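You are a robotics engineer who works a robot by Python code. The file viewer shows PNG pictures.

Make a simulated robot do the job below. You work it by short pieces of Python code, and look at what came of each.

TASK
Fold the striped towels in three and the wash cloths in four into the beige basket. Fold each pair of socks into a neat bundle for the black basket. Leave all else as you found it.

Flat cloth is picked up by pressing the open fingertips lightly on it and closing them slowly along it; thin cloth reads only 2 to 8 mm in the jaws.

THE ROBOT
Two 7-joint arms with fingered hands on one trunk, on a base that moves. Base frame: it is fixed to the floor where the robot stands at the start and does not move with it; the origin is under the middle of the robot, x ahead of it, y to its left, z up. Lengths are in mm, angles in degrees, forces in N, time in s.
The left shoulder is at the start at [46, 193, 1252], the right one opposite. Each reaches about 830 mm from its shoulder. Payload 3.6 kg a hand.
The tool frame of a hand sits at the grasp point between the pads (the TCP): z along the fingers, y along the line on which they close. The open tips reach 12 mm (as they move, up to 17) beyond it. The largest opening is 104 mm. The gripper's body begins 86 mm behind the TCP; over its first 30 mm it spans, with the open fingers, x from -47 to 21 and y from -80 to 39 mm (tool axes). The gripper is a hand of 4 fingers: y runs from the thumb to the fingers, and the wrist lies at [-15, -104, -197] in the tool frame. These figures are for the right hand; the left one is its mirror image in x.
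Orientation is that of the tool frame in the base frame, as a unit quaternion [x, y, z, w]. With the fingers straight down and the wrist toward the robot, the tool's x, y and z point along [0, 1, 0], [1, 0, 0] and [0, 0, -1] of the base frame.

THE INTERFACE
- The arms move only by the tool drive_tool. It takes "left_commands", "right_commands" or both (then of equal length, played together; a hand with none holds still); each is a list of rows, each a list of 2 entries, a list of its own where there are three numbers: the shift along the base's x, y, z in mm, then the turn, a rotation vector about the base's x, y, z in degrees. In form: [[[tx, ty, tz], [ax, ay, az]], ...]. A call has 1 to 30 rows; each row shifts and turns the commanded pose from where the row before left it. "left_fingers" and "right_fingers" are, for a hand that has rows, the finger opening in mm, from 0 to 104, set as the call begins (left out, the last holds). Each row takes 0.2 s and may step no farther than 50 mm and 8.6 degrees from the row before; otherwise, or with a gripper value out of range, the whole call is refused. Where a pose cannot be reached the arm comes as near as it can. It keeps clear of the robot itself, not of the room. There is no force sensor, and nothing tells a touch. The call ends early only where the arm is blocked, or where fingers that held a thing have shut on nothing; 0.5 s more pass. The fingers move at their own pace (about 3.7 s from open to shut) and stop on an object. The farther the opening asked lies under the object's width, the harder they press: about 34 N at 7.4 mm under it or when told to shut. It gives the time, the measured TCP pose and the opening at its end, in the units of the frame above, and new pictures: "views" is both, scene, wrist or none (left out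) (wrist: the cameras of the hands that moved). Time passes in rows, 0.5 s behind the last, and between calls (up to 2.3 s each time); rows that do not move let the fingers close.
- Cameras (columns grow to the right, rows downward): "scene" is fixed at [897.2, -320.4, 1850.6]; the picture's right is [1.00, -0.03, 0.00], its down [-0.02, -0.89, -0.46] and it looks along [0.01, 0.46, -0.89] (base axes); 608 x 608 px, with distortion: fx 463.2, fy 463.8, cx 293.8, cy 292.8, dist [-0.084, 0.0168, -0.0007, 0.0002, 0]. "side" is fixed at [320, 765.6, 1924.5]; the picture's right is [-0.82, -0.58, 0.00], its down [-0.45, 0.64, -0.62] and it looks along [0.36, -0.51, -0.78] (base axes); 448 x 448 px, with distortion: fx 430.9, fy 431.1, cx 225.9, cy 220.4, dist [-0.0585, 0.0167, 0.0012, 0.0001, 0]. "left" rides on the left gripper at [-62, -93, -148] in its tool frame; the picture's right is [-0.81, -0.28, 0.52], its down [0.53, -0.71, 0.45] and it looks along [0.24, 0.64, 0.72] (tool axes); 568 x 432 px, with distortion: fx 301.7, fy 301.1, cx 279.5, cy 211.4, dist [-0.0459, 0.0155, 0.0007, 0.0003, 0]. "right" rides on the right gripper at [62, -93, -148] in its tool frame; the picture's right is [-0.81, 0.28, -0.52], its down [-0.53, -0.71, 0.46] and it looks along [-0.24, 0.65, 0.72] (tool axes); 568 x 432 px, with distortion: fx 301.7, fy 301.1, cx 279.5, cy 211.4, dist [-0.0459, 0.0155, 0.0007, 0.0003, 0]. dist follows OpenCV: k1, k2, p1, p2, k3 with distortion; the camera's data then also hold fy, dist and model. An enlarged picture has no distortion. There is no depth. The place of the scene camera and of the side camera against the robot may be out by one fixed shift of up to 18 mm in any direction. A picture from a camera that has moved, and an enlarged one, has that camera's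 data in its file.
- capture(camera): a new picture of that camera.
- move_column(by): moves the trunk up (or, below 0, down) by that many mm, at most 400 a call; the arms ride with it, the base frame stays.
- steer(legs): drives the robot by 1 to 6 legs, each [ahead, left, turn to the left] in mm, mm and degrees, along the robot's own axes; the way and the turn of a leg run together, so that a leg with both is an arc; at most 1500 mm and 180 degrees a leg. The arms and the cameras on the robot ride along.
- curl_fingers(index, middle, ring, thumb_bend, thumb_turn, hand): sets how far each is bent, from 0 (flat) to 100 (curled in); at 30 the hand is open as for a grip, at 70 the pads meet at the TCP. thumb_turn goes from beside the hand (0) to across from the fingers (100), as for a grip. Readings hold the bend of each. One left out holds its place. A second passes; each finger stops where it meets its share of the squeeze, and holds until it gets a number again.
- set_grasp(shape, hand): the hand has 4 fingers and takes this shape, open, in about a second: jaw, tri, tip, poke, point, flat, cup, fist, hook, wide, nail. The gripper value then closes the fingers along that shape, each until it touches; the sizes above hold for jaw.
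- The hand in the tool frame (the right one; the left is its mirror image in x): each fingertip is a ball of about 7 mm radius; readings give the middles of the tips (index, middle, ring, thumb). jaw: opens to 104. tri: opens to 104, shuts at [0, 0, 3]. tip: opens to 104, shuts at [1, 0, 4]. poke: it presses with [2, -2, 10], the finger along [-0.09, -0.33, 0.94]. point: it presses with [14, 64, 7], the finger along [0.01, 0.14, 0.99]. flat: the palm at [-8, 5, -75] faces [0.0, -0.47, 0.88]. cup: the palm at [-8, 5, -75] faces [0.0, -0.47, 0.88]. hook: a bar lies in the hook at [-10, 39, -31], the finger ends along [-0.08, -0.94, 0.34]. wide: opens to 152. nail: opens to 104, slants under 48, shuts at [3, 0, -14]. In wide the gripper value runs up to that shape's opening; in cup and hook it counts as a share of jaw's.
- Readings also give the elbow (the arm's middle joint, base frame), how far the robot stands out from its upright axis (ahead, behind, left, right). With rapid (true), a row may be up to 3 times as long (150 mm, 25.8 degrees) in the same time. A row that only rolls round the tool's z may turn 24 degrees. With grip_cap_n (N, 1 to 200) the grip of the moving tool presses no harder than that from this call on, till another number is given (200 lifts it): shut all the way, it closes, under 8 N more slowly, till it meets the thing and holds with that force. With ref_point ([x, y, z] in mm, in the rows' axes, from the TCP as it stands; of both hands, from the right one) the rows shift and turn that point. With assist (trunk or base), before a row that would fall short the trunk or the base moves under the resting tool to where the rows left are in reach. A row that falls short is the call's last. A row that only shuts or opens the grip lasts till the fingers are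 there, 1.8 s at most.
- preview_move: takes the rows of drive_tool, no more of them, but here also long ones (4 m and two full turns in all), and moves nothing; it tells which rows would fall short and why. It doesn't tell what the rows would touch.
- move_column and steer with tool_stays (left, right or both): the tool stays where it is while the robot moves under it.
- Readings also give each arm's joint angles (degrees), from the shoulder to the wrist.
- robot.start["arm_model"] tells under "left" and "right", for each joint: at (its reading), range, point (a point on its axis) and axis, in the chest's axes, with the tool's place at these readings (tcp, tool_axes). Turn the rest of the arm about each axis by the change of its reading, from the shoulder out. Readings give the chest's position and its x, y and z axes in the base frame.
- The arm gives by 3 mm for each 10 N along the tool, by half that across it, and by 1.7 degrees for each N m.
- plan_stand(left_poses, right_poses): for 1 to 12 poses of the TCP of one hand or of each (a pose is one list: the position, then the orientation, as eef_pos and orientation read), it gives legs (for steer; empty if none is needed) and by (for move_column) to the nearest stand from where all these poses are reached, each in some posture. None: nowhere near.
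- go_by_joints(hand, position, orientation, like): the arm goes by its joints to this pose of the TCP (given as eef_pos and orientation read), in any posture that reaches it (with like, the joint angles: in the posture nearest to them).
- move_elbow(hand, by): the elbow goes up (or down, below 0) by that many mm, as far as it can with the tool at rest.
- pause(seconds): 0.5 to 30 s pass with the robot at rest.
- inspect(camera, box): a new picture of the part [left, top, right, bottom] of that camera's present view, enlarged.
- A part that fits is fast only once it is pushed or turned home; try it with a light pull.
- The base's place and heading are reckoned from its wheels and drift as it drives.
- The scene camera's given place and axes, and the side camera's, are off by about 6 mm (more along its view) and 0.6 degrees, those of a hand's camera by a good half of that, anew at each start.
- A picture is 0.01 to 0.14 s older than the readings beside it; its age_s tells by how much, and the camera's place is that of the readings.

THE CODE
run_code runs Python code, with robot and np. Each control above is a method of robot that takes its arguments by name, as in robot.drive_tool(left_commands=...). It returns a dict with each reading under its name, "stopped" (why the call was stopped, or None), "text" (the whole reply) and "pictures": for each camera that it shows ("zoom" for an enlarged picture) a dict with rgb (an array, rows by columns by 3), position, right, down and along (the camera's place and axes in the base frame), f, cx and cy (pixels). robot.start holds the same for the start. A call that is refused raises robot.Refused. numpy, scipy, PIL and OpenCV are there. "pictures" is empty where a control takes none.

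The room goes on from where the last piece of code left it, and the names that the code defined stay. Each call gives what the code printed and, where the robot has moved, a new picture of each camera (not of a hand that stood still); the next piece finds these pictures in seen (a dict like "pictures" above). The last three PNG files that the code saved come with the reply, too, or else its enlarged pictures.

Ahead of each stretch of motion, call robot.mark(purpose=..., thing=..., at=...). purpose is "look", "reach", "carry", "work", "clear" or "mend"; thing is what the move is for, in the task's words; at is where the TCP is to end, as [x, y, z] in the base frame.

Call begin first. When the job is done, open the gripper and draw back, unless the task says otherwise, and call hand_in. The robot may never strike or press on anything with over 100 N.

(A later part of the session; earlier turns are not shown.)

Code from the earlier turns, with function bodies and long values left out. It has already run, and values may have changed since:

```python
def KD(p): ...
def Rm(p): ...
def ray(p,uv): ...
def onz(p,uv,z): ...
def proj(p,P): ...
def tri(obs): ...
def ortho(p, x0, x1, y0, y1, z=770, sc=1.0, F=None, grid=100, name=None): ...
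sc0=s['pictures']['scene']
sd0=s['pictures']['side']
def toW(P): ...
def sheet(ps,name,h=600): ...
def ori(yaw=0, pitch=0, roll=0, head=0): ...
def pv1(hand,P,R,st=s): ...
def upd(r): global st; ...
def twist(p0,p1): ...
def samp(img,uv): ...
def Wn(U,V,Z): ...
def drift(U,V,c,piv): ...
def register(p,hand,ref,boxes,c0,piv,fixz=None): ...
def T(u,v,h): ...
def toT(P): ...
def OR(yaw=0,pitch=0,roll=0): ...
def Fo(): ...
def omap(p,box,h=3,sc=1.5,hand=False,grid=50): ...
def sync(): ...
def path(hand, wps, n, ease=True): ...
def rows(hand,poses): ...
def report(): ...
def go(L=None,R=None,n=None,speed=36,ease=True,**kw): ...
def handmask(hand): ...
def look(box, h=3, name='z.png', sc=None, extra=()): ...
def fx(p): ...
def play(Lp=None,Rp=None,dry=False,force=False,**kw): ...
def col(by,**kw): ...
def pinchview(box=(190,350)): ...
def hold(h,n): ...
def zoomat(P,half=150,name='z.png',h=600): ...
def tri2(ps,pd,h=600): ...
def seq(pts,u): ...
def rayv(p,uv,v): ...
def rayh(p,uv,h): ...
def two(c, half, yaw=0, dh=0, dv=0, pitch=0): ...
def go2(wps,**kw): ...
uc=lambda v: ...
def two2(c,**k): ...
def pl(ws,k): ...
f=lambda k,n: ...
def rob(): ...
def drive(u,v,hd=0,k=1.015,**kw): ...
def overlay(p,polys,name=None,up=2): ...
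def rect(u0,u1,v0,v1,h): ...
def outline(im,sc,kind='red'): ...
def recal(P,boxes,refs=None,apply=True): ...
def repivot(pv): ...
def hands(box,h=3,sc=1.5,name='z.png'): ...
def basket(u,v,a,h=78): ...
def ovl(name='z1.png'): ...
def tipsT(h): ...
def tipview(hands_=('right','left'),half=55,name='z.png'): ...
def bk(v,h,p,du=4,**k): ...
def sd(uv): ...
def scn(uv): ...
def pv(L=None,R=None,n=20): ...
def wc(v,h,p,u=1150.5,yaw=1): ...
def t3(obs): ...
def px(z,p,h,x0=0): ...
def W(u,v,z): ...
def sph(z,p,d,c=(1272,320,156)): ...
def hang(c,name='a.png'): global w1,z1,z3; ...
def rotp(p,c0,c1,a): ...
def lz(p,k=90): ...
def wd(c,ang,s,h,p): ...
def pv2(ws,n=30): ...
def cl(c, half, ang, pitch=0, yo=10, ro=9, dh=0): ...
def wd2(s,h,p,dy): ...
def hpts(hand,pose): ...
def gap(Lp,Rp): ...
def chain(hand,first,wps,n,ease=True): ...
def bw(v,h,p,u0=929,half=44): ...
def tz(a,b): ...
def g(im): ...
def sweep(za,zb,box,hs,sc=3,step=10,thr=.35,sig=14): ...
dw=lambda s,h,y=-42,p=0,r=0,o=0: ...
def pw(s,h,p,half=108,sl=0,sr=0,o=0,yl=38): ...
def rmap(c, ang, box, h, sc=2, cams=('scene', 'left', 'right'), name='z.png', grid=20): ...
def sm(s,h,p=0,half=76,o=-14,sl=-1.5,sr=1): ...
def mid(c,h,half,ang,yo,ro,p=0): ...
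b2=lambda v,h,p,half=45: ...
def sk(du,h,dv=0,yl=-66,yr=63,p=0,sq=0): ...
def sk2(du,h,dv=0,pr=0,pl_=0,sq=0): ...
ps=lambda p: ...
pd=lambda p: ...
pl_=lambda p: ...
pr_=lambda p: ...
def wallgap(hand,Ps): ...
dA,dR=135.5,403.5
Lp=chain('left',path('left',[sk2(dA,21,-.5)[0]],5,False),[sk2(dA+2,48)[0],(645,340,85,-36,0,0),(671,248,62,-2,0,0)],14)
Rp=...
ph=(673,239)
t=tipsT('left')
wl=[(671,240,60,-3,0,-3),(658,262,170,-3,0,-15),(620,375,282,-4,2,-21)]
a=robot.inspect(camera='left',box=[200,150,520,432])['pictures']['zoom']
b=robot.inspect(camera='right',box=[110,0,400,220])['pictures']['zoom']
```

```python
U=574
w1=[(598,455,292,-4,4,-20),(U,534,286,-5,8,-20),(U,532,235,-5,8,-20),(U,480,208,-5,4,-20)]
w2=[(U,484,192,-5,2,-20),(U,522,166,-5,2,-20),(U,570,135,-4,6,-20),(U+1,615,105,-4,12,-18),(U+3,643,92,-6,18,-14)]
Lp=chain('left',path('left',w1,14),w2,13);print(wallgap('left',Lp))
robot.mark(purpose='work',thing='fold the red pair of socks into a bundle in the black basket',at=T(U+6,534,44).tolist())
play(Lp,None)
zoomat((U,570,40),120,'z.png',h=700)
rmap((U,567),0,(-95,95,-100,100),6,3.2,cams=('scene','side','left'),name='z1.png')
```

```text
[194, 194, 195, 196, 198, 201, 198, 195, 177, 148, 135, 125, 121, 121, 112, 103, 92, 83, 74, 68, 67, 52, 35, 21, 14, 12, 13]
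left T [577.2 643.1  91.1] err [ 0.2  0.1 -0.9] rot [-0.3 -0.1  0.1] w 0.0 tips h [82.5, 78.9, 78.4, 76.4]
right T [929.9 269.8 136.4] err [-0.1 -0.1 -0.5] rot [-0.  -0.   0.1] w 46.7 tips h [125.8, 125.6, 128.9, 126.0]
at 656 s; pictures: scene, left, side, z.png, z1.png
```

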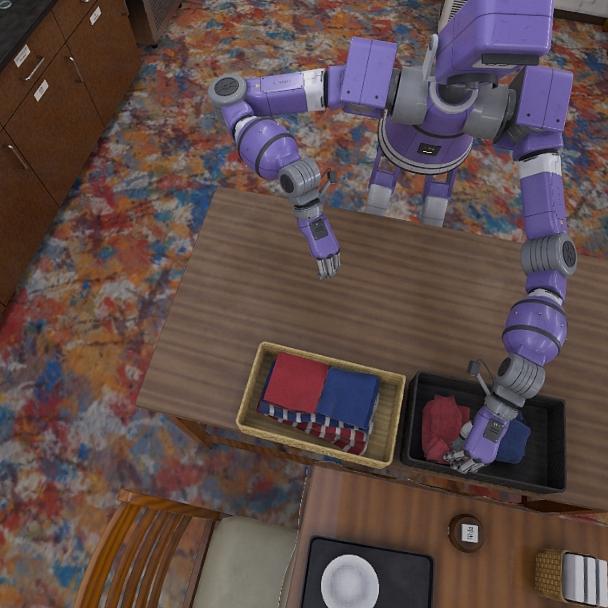

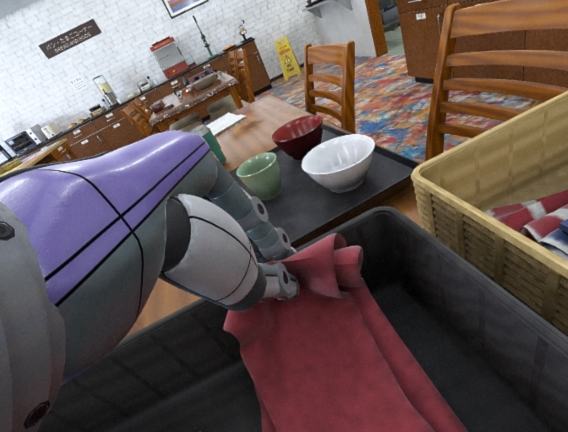

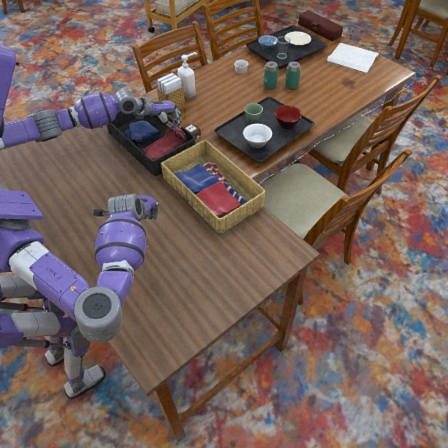

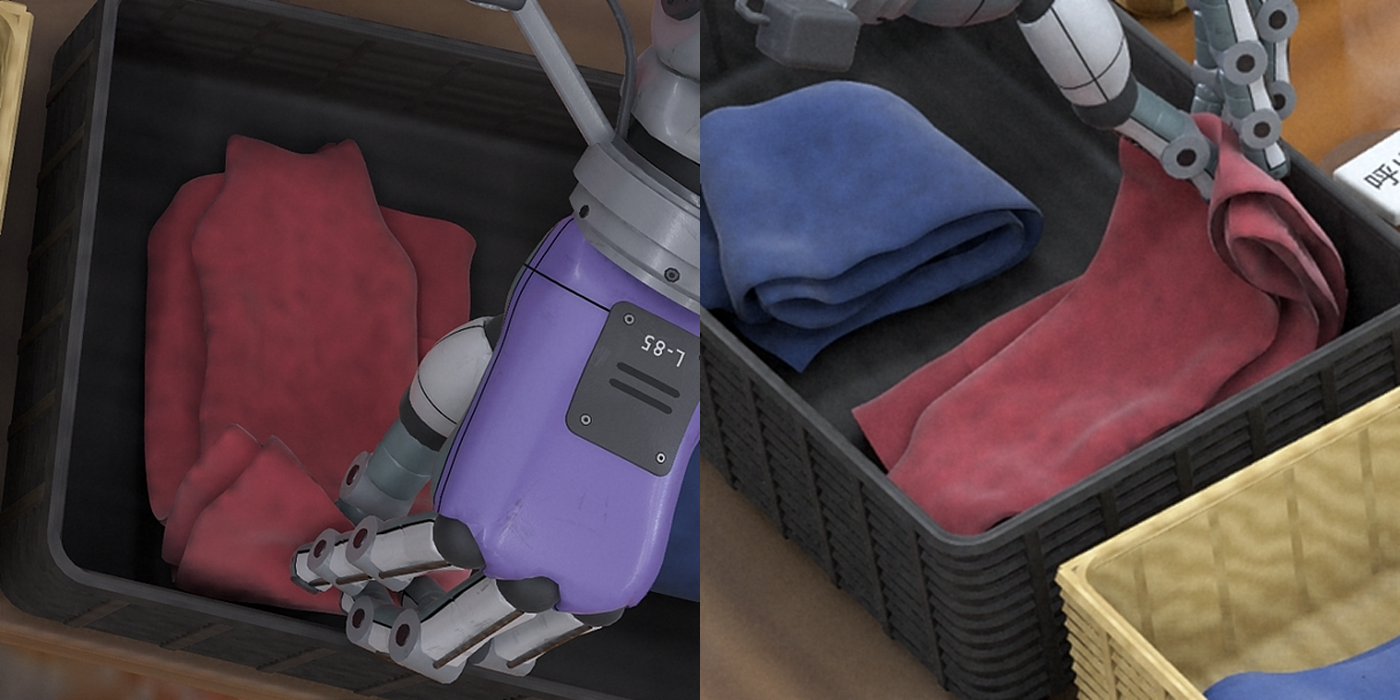

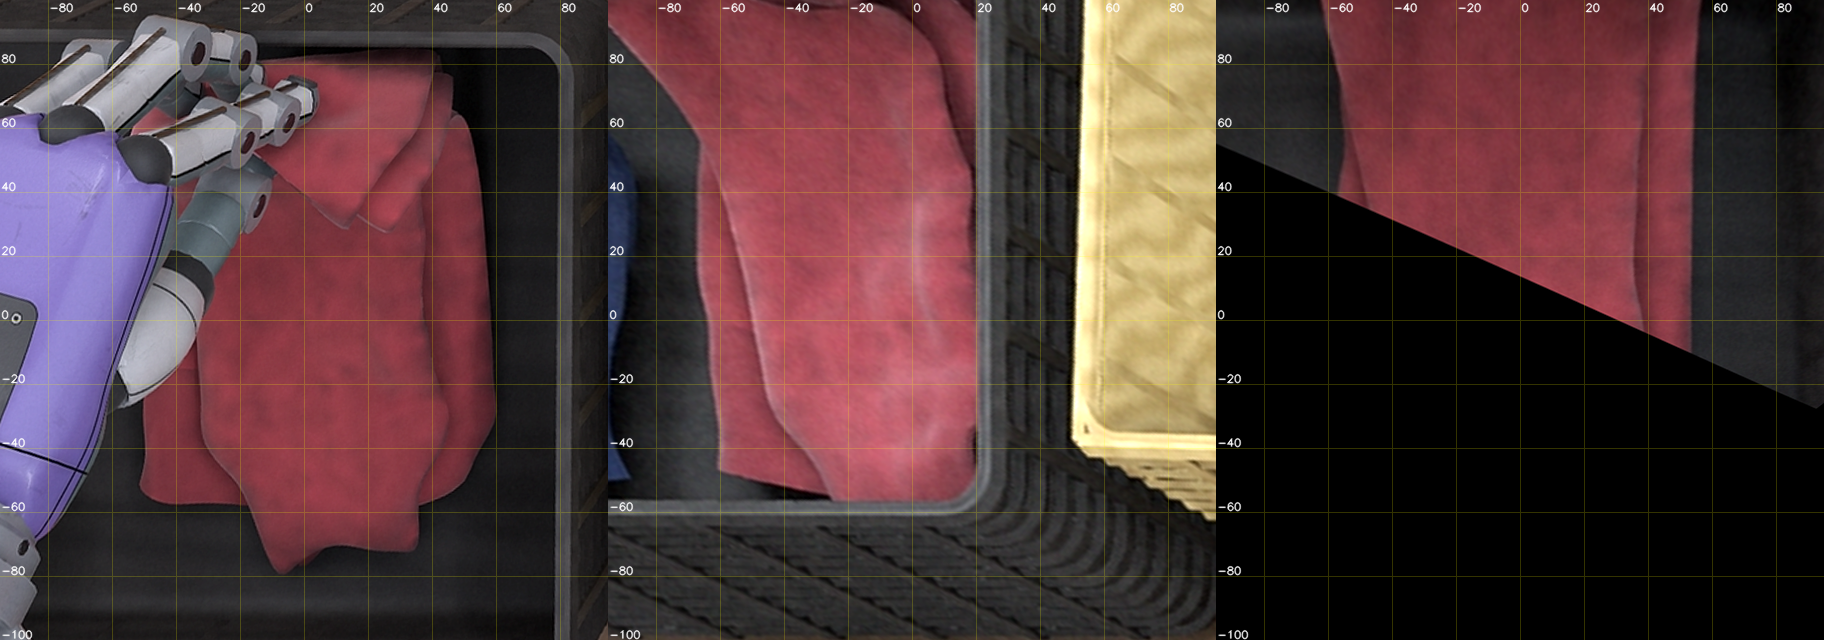

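```python
w2=[(U+3,612,101,-6,12,-16),(U+4,577,92,-12,8,-12),(U+5,549,70,-20,4,-5),(U+6,534,44,-24,0,0)]
Lp=path('left',w2,13);print(wallgap('left',Lp))
play(Lp,None)
zoomat((U,570,40),120,'z.png',h=700)
```

```text
[13, 13, 14, 17, 24, 33, 41, 39, 30, 22, 15, 10, 8]
left T [579.7 534.2  43.1] err [-0.3  0.2 -0.9] rot [0.2 0.3 0.1] w 0.0 tips h [31.0, 31.2, 36.1, 31.6]
right T [929.8 269.8 136.4] err [-0.2 -0.1 -0.5] rot [-0.  -0.   0.1] w 46.7 tips h [125.8, 125.6, 128.9, 126.0]
at 659 s; pictures: scene, left, side, z.png
```

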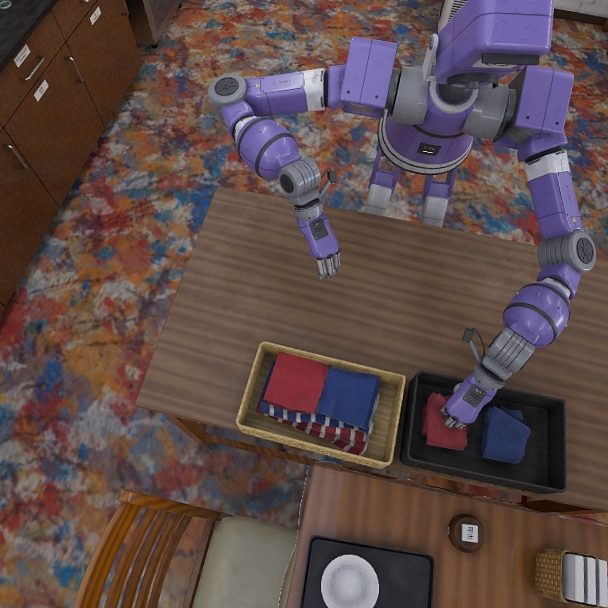

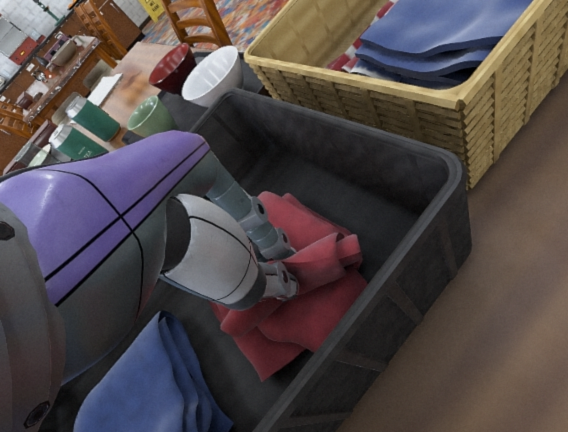

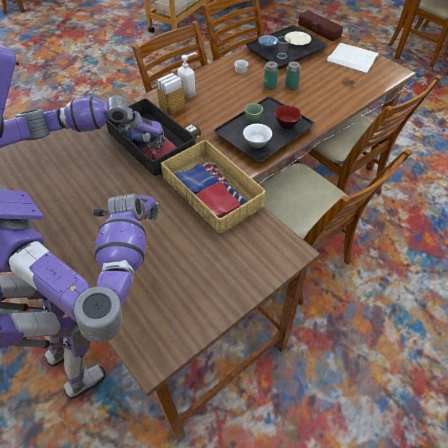

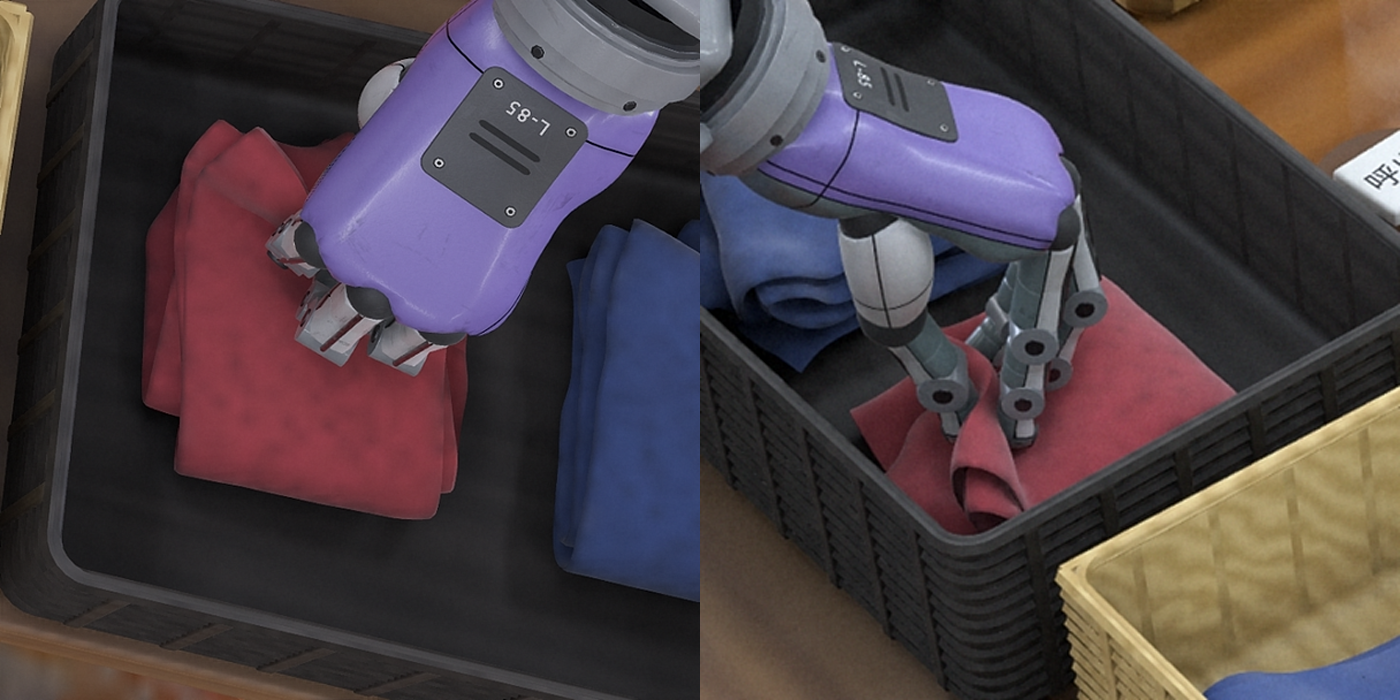

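```python
robot.mark(purpose='clear',thing='red sock bundle',at=T(500,330,200).tolist())
Lp=chain('left',path('left',[(U+5,531,47,-24,0,0)],3,False),[(U+2,523,62,-24,0,0),(U+2,517,100,-24,0,0)],6);print(wallgap('left',Lp))
play(Lp,None,lf=40)
Lp=path('left',[(U-8,490,150,-20,0,0),(500,340,200,0,0,0)],11)
play(Lp,hold('right',11),lf=104,rf=104)
zoomat((505,565,20),175,'z.png',h=900)
rmap((503,567),0,(-185,185,-115,115),25,2.5,cams=('scene','side'),name='z1.png')
```

```text
[7, 6, 5, 2, 4, 1, 0, 8, 14]
left T [576.  517.3  99.6] err [ 0.   0.3 -0.4] rot [0.1 0.3 0.1] w 40.6 tips h [89.0, 88.2, 92.8, 90.3]
right T [930.  269.8 136.3] err [ 0.  -0.1 -0.6] rot [0. 0. 0.] w 46.7 tips h [125.7, 125.5, 128.8, 125.9]
left T [500.5 339.4 199.2] err [ 0.5 -0.6 -0.8] rot [-0.3  0.1 -0. ] w 101.5 tips h [189.9, 188.6, 192.6, 189.9]
right T [930.  269.7 136.3] err [ 0.  -0.2 -0.6] rot [0. 0. 0.] w 98.9 tips h [126.2, 125.3, 128.3, 127.5]
at 664 s; pictures: scene, right, left, side, z.png, z1.png
```

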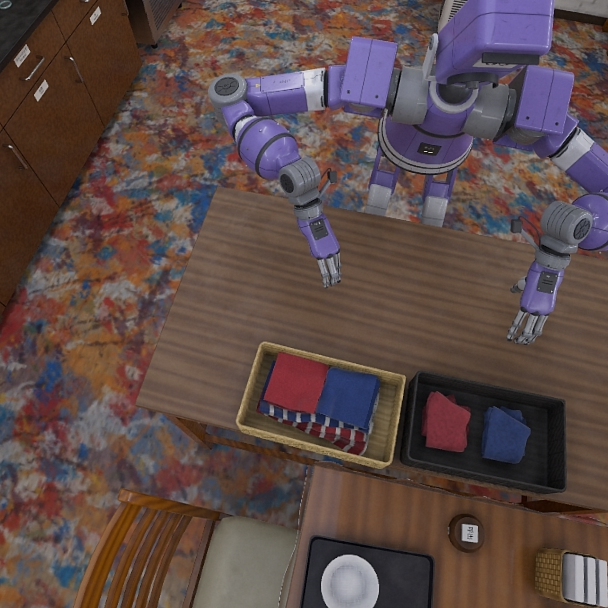

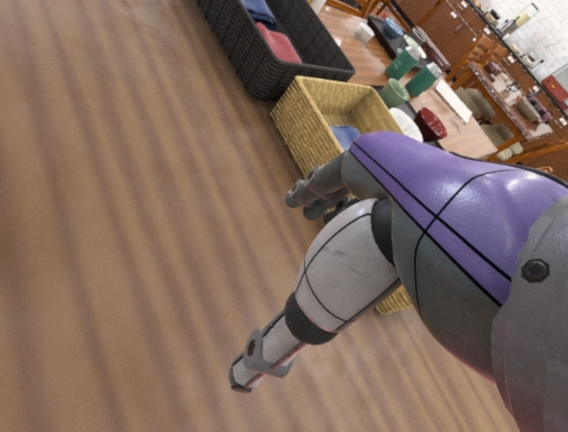

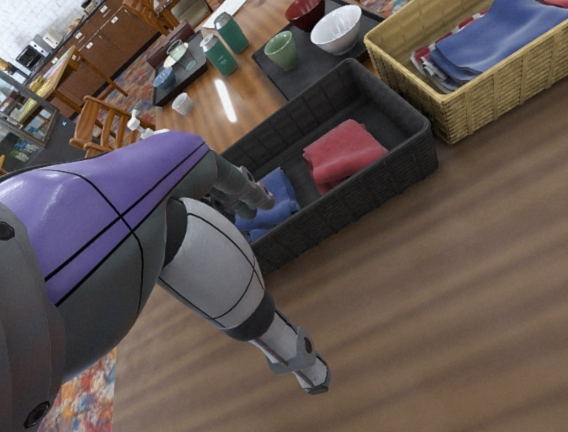

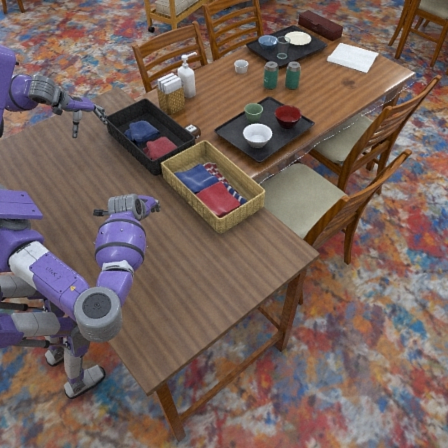

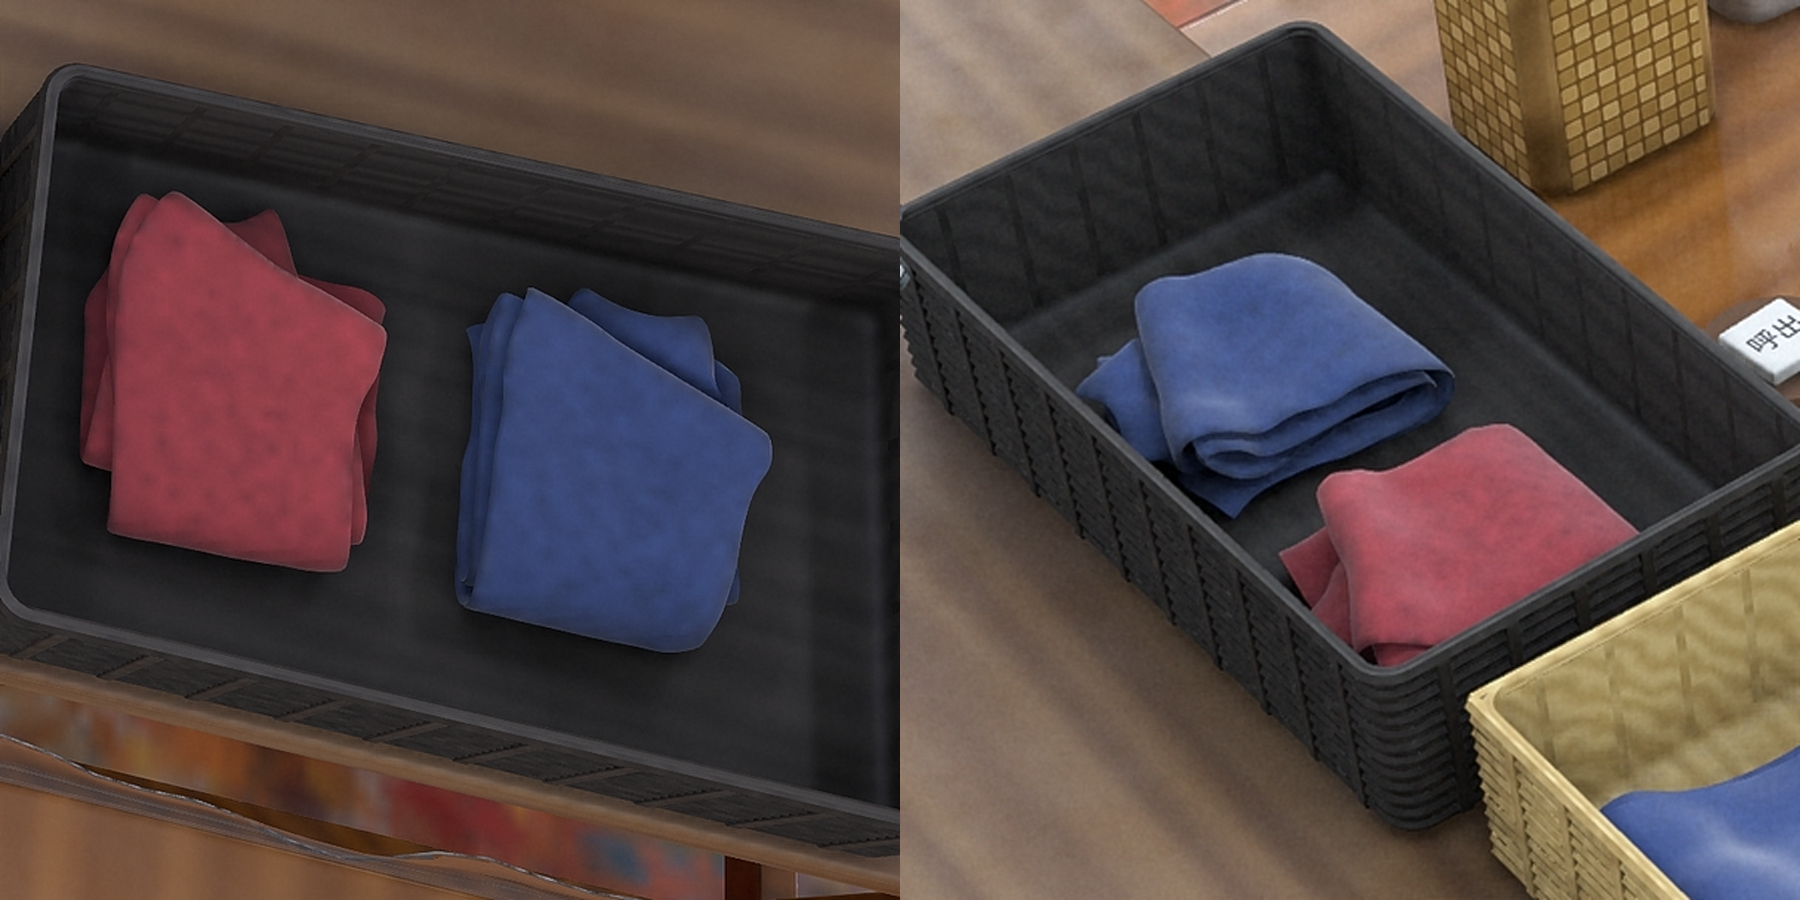

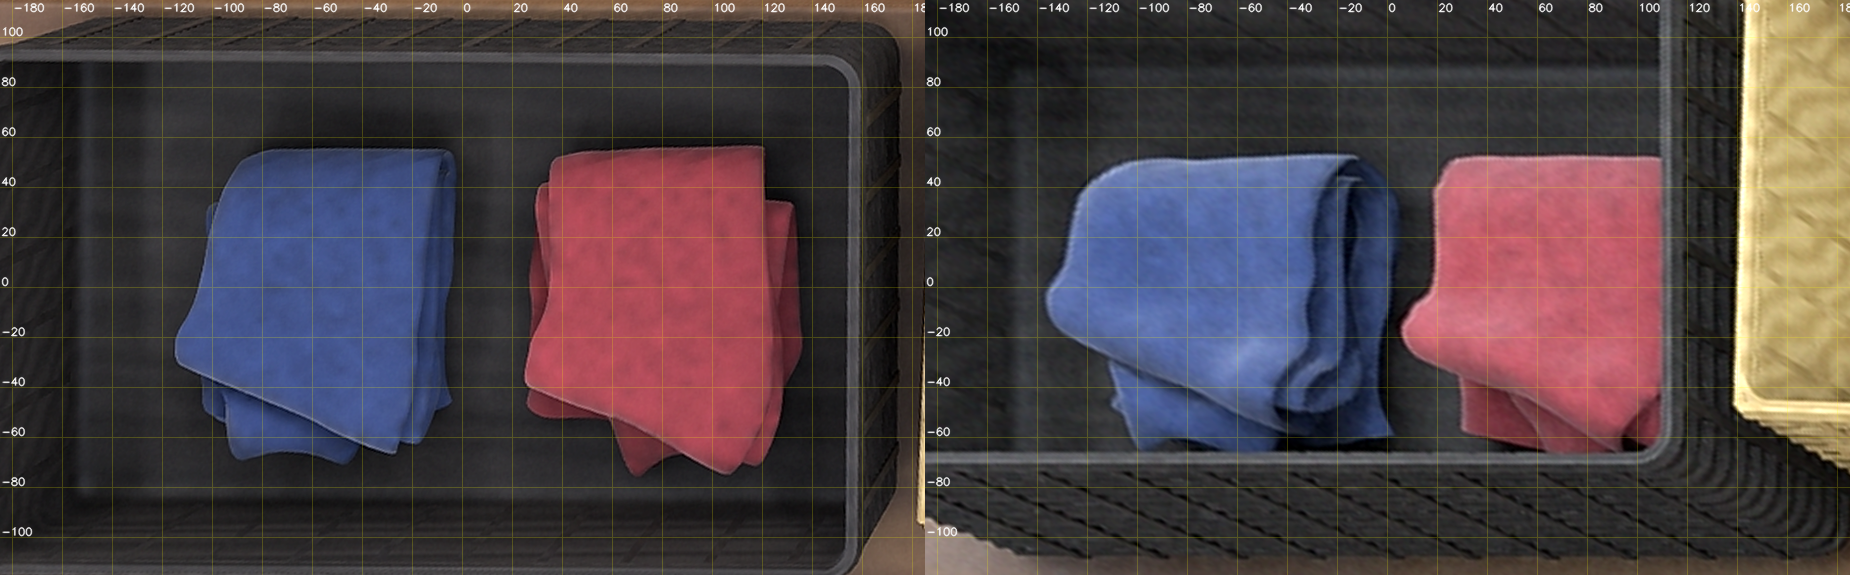

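```python
s1=robot.capture(camera='scene')['pictures']['scene'];d1=robot.capture(camera='side')['pictures']['side']
sheet([sc0,s1],'z0.png',h=850);sheet([sd0,d1],'z1.png',h=850)
zoomat((868,582,40),180,'z.png',h=900)
```

```text
at 664 s; pictures: z0.png, z1.png, z.png
```

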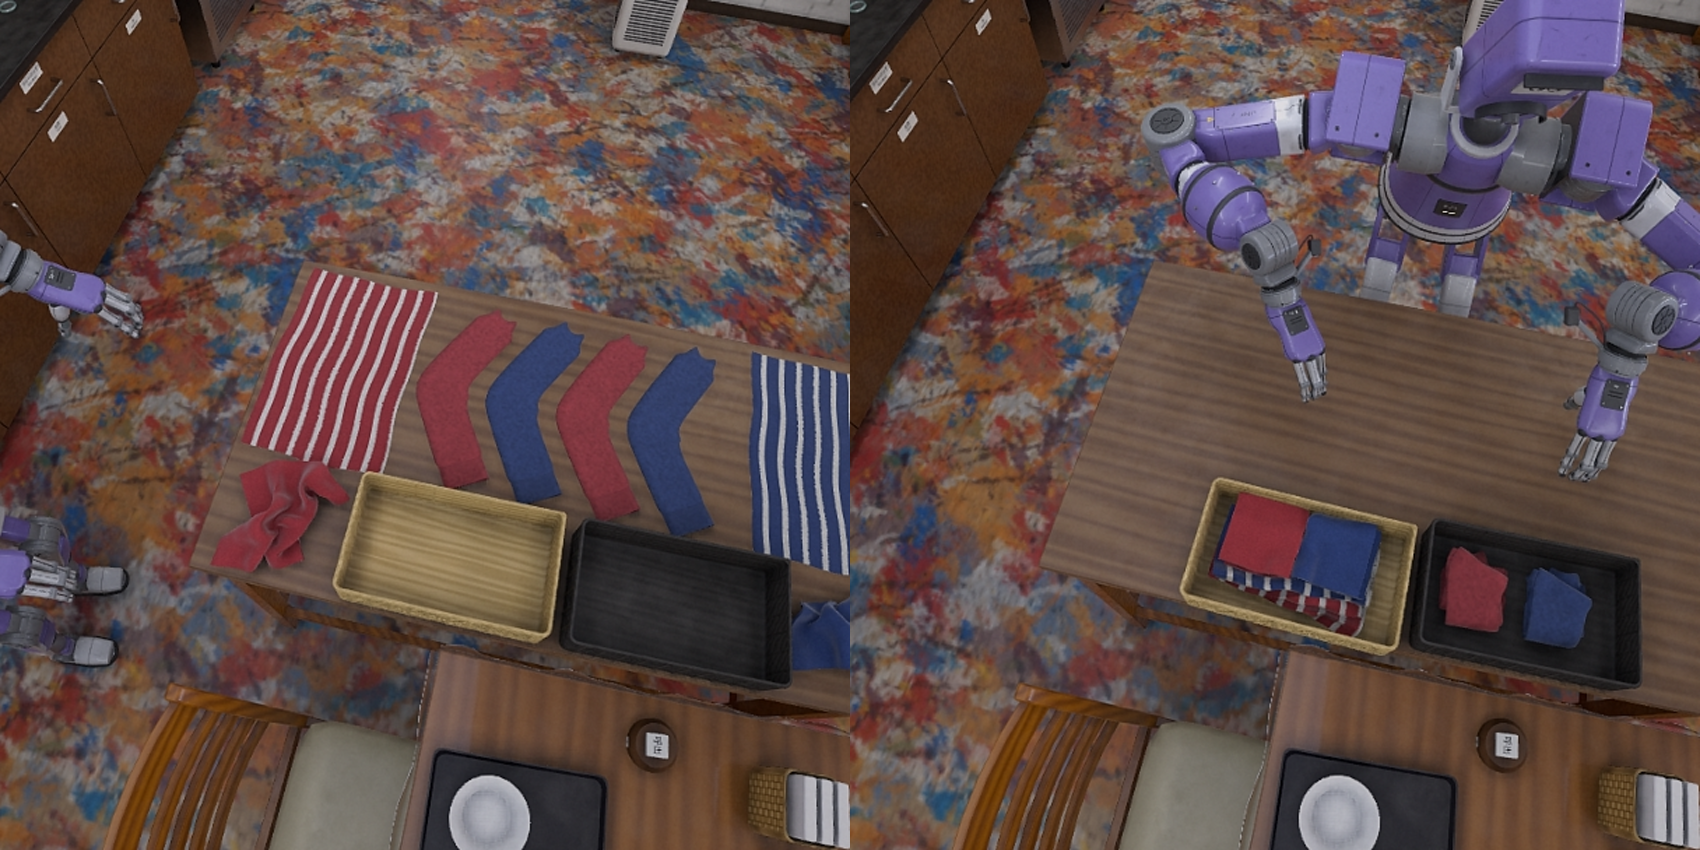

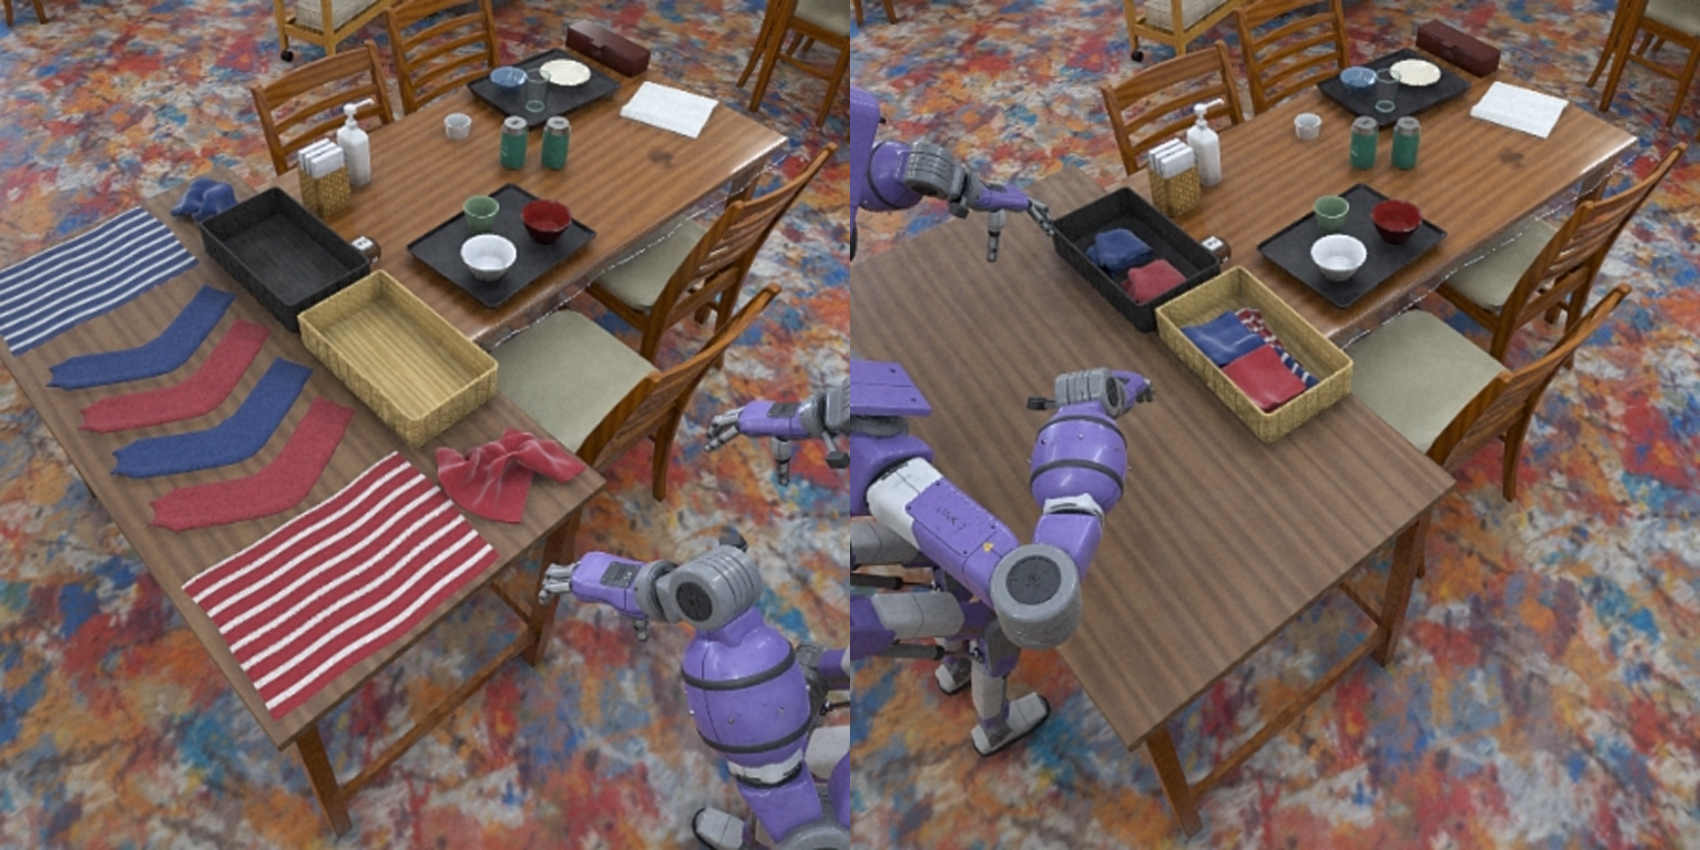

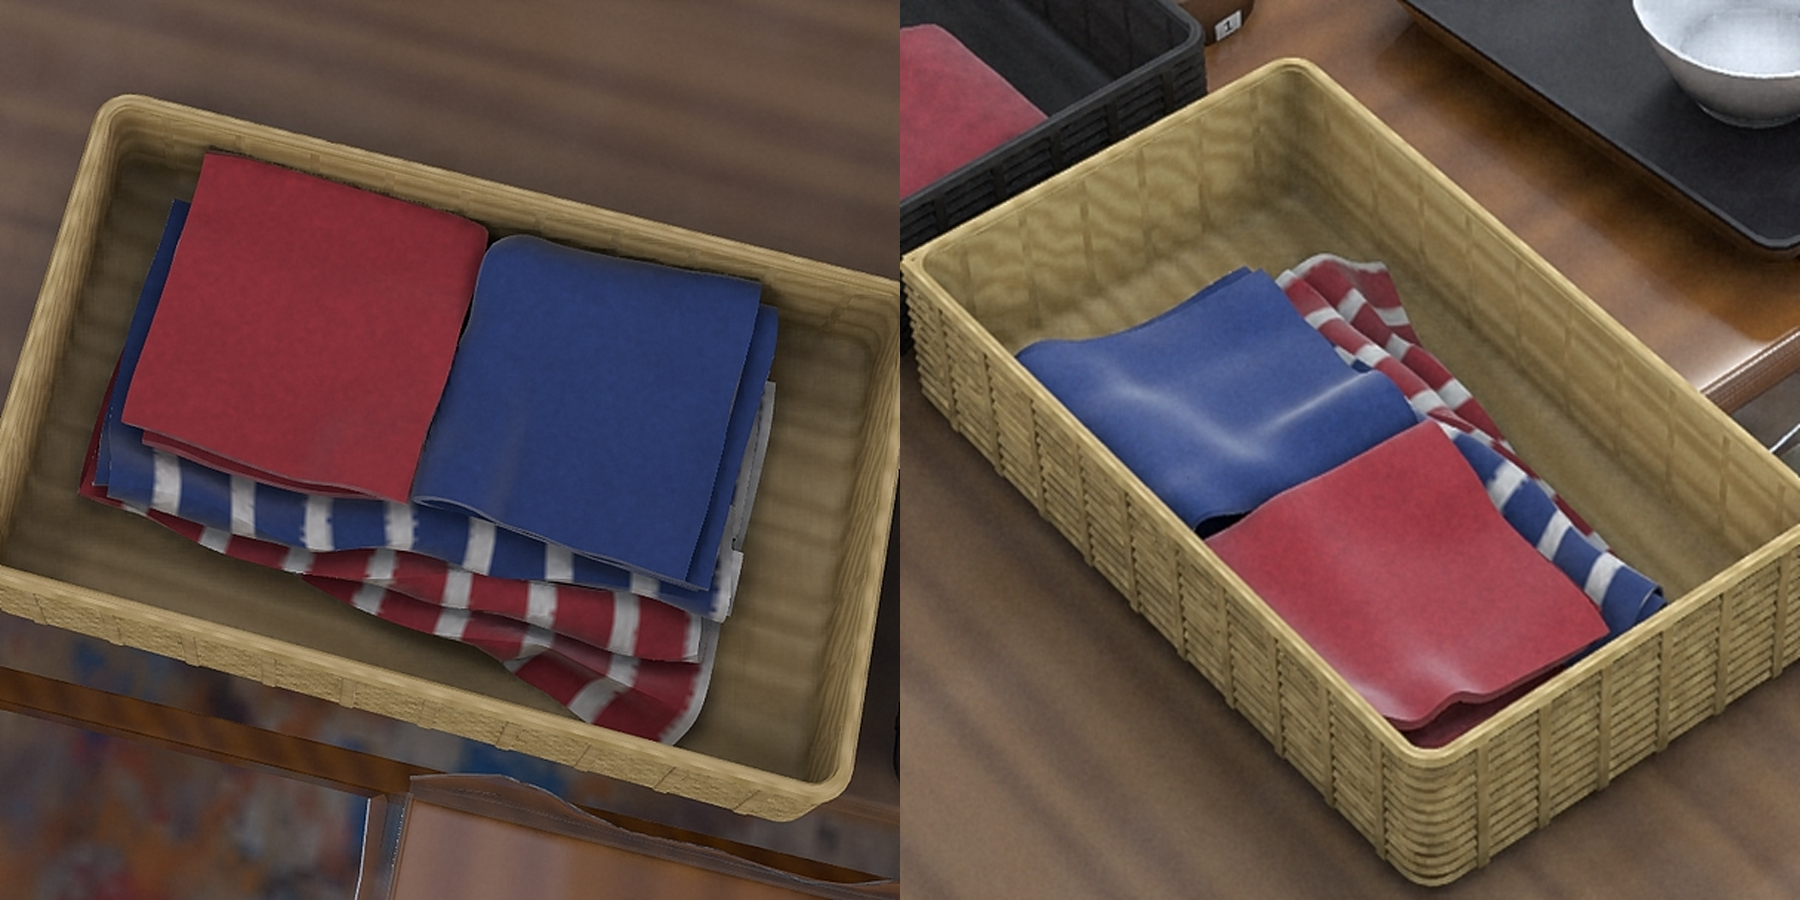

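Request:
hand_in()

```text
Handed in.
```

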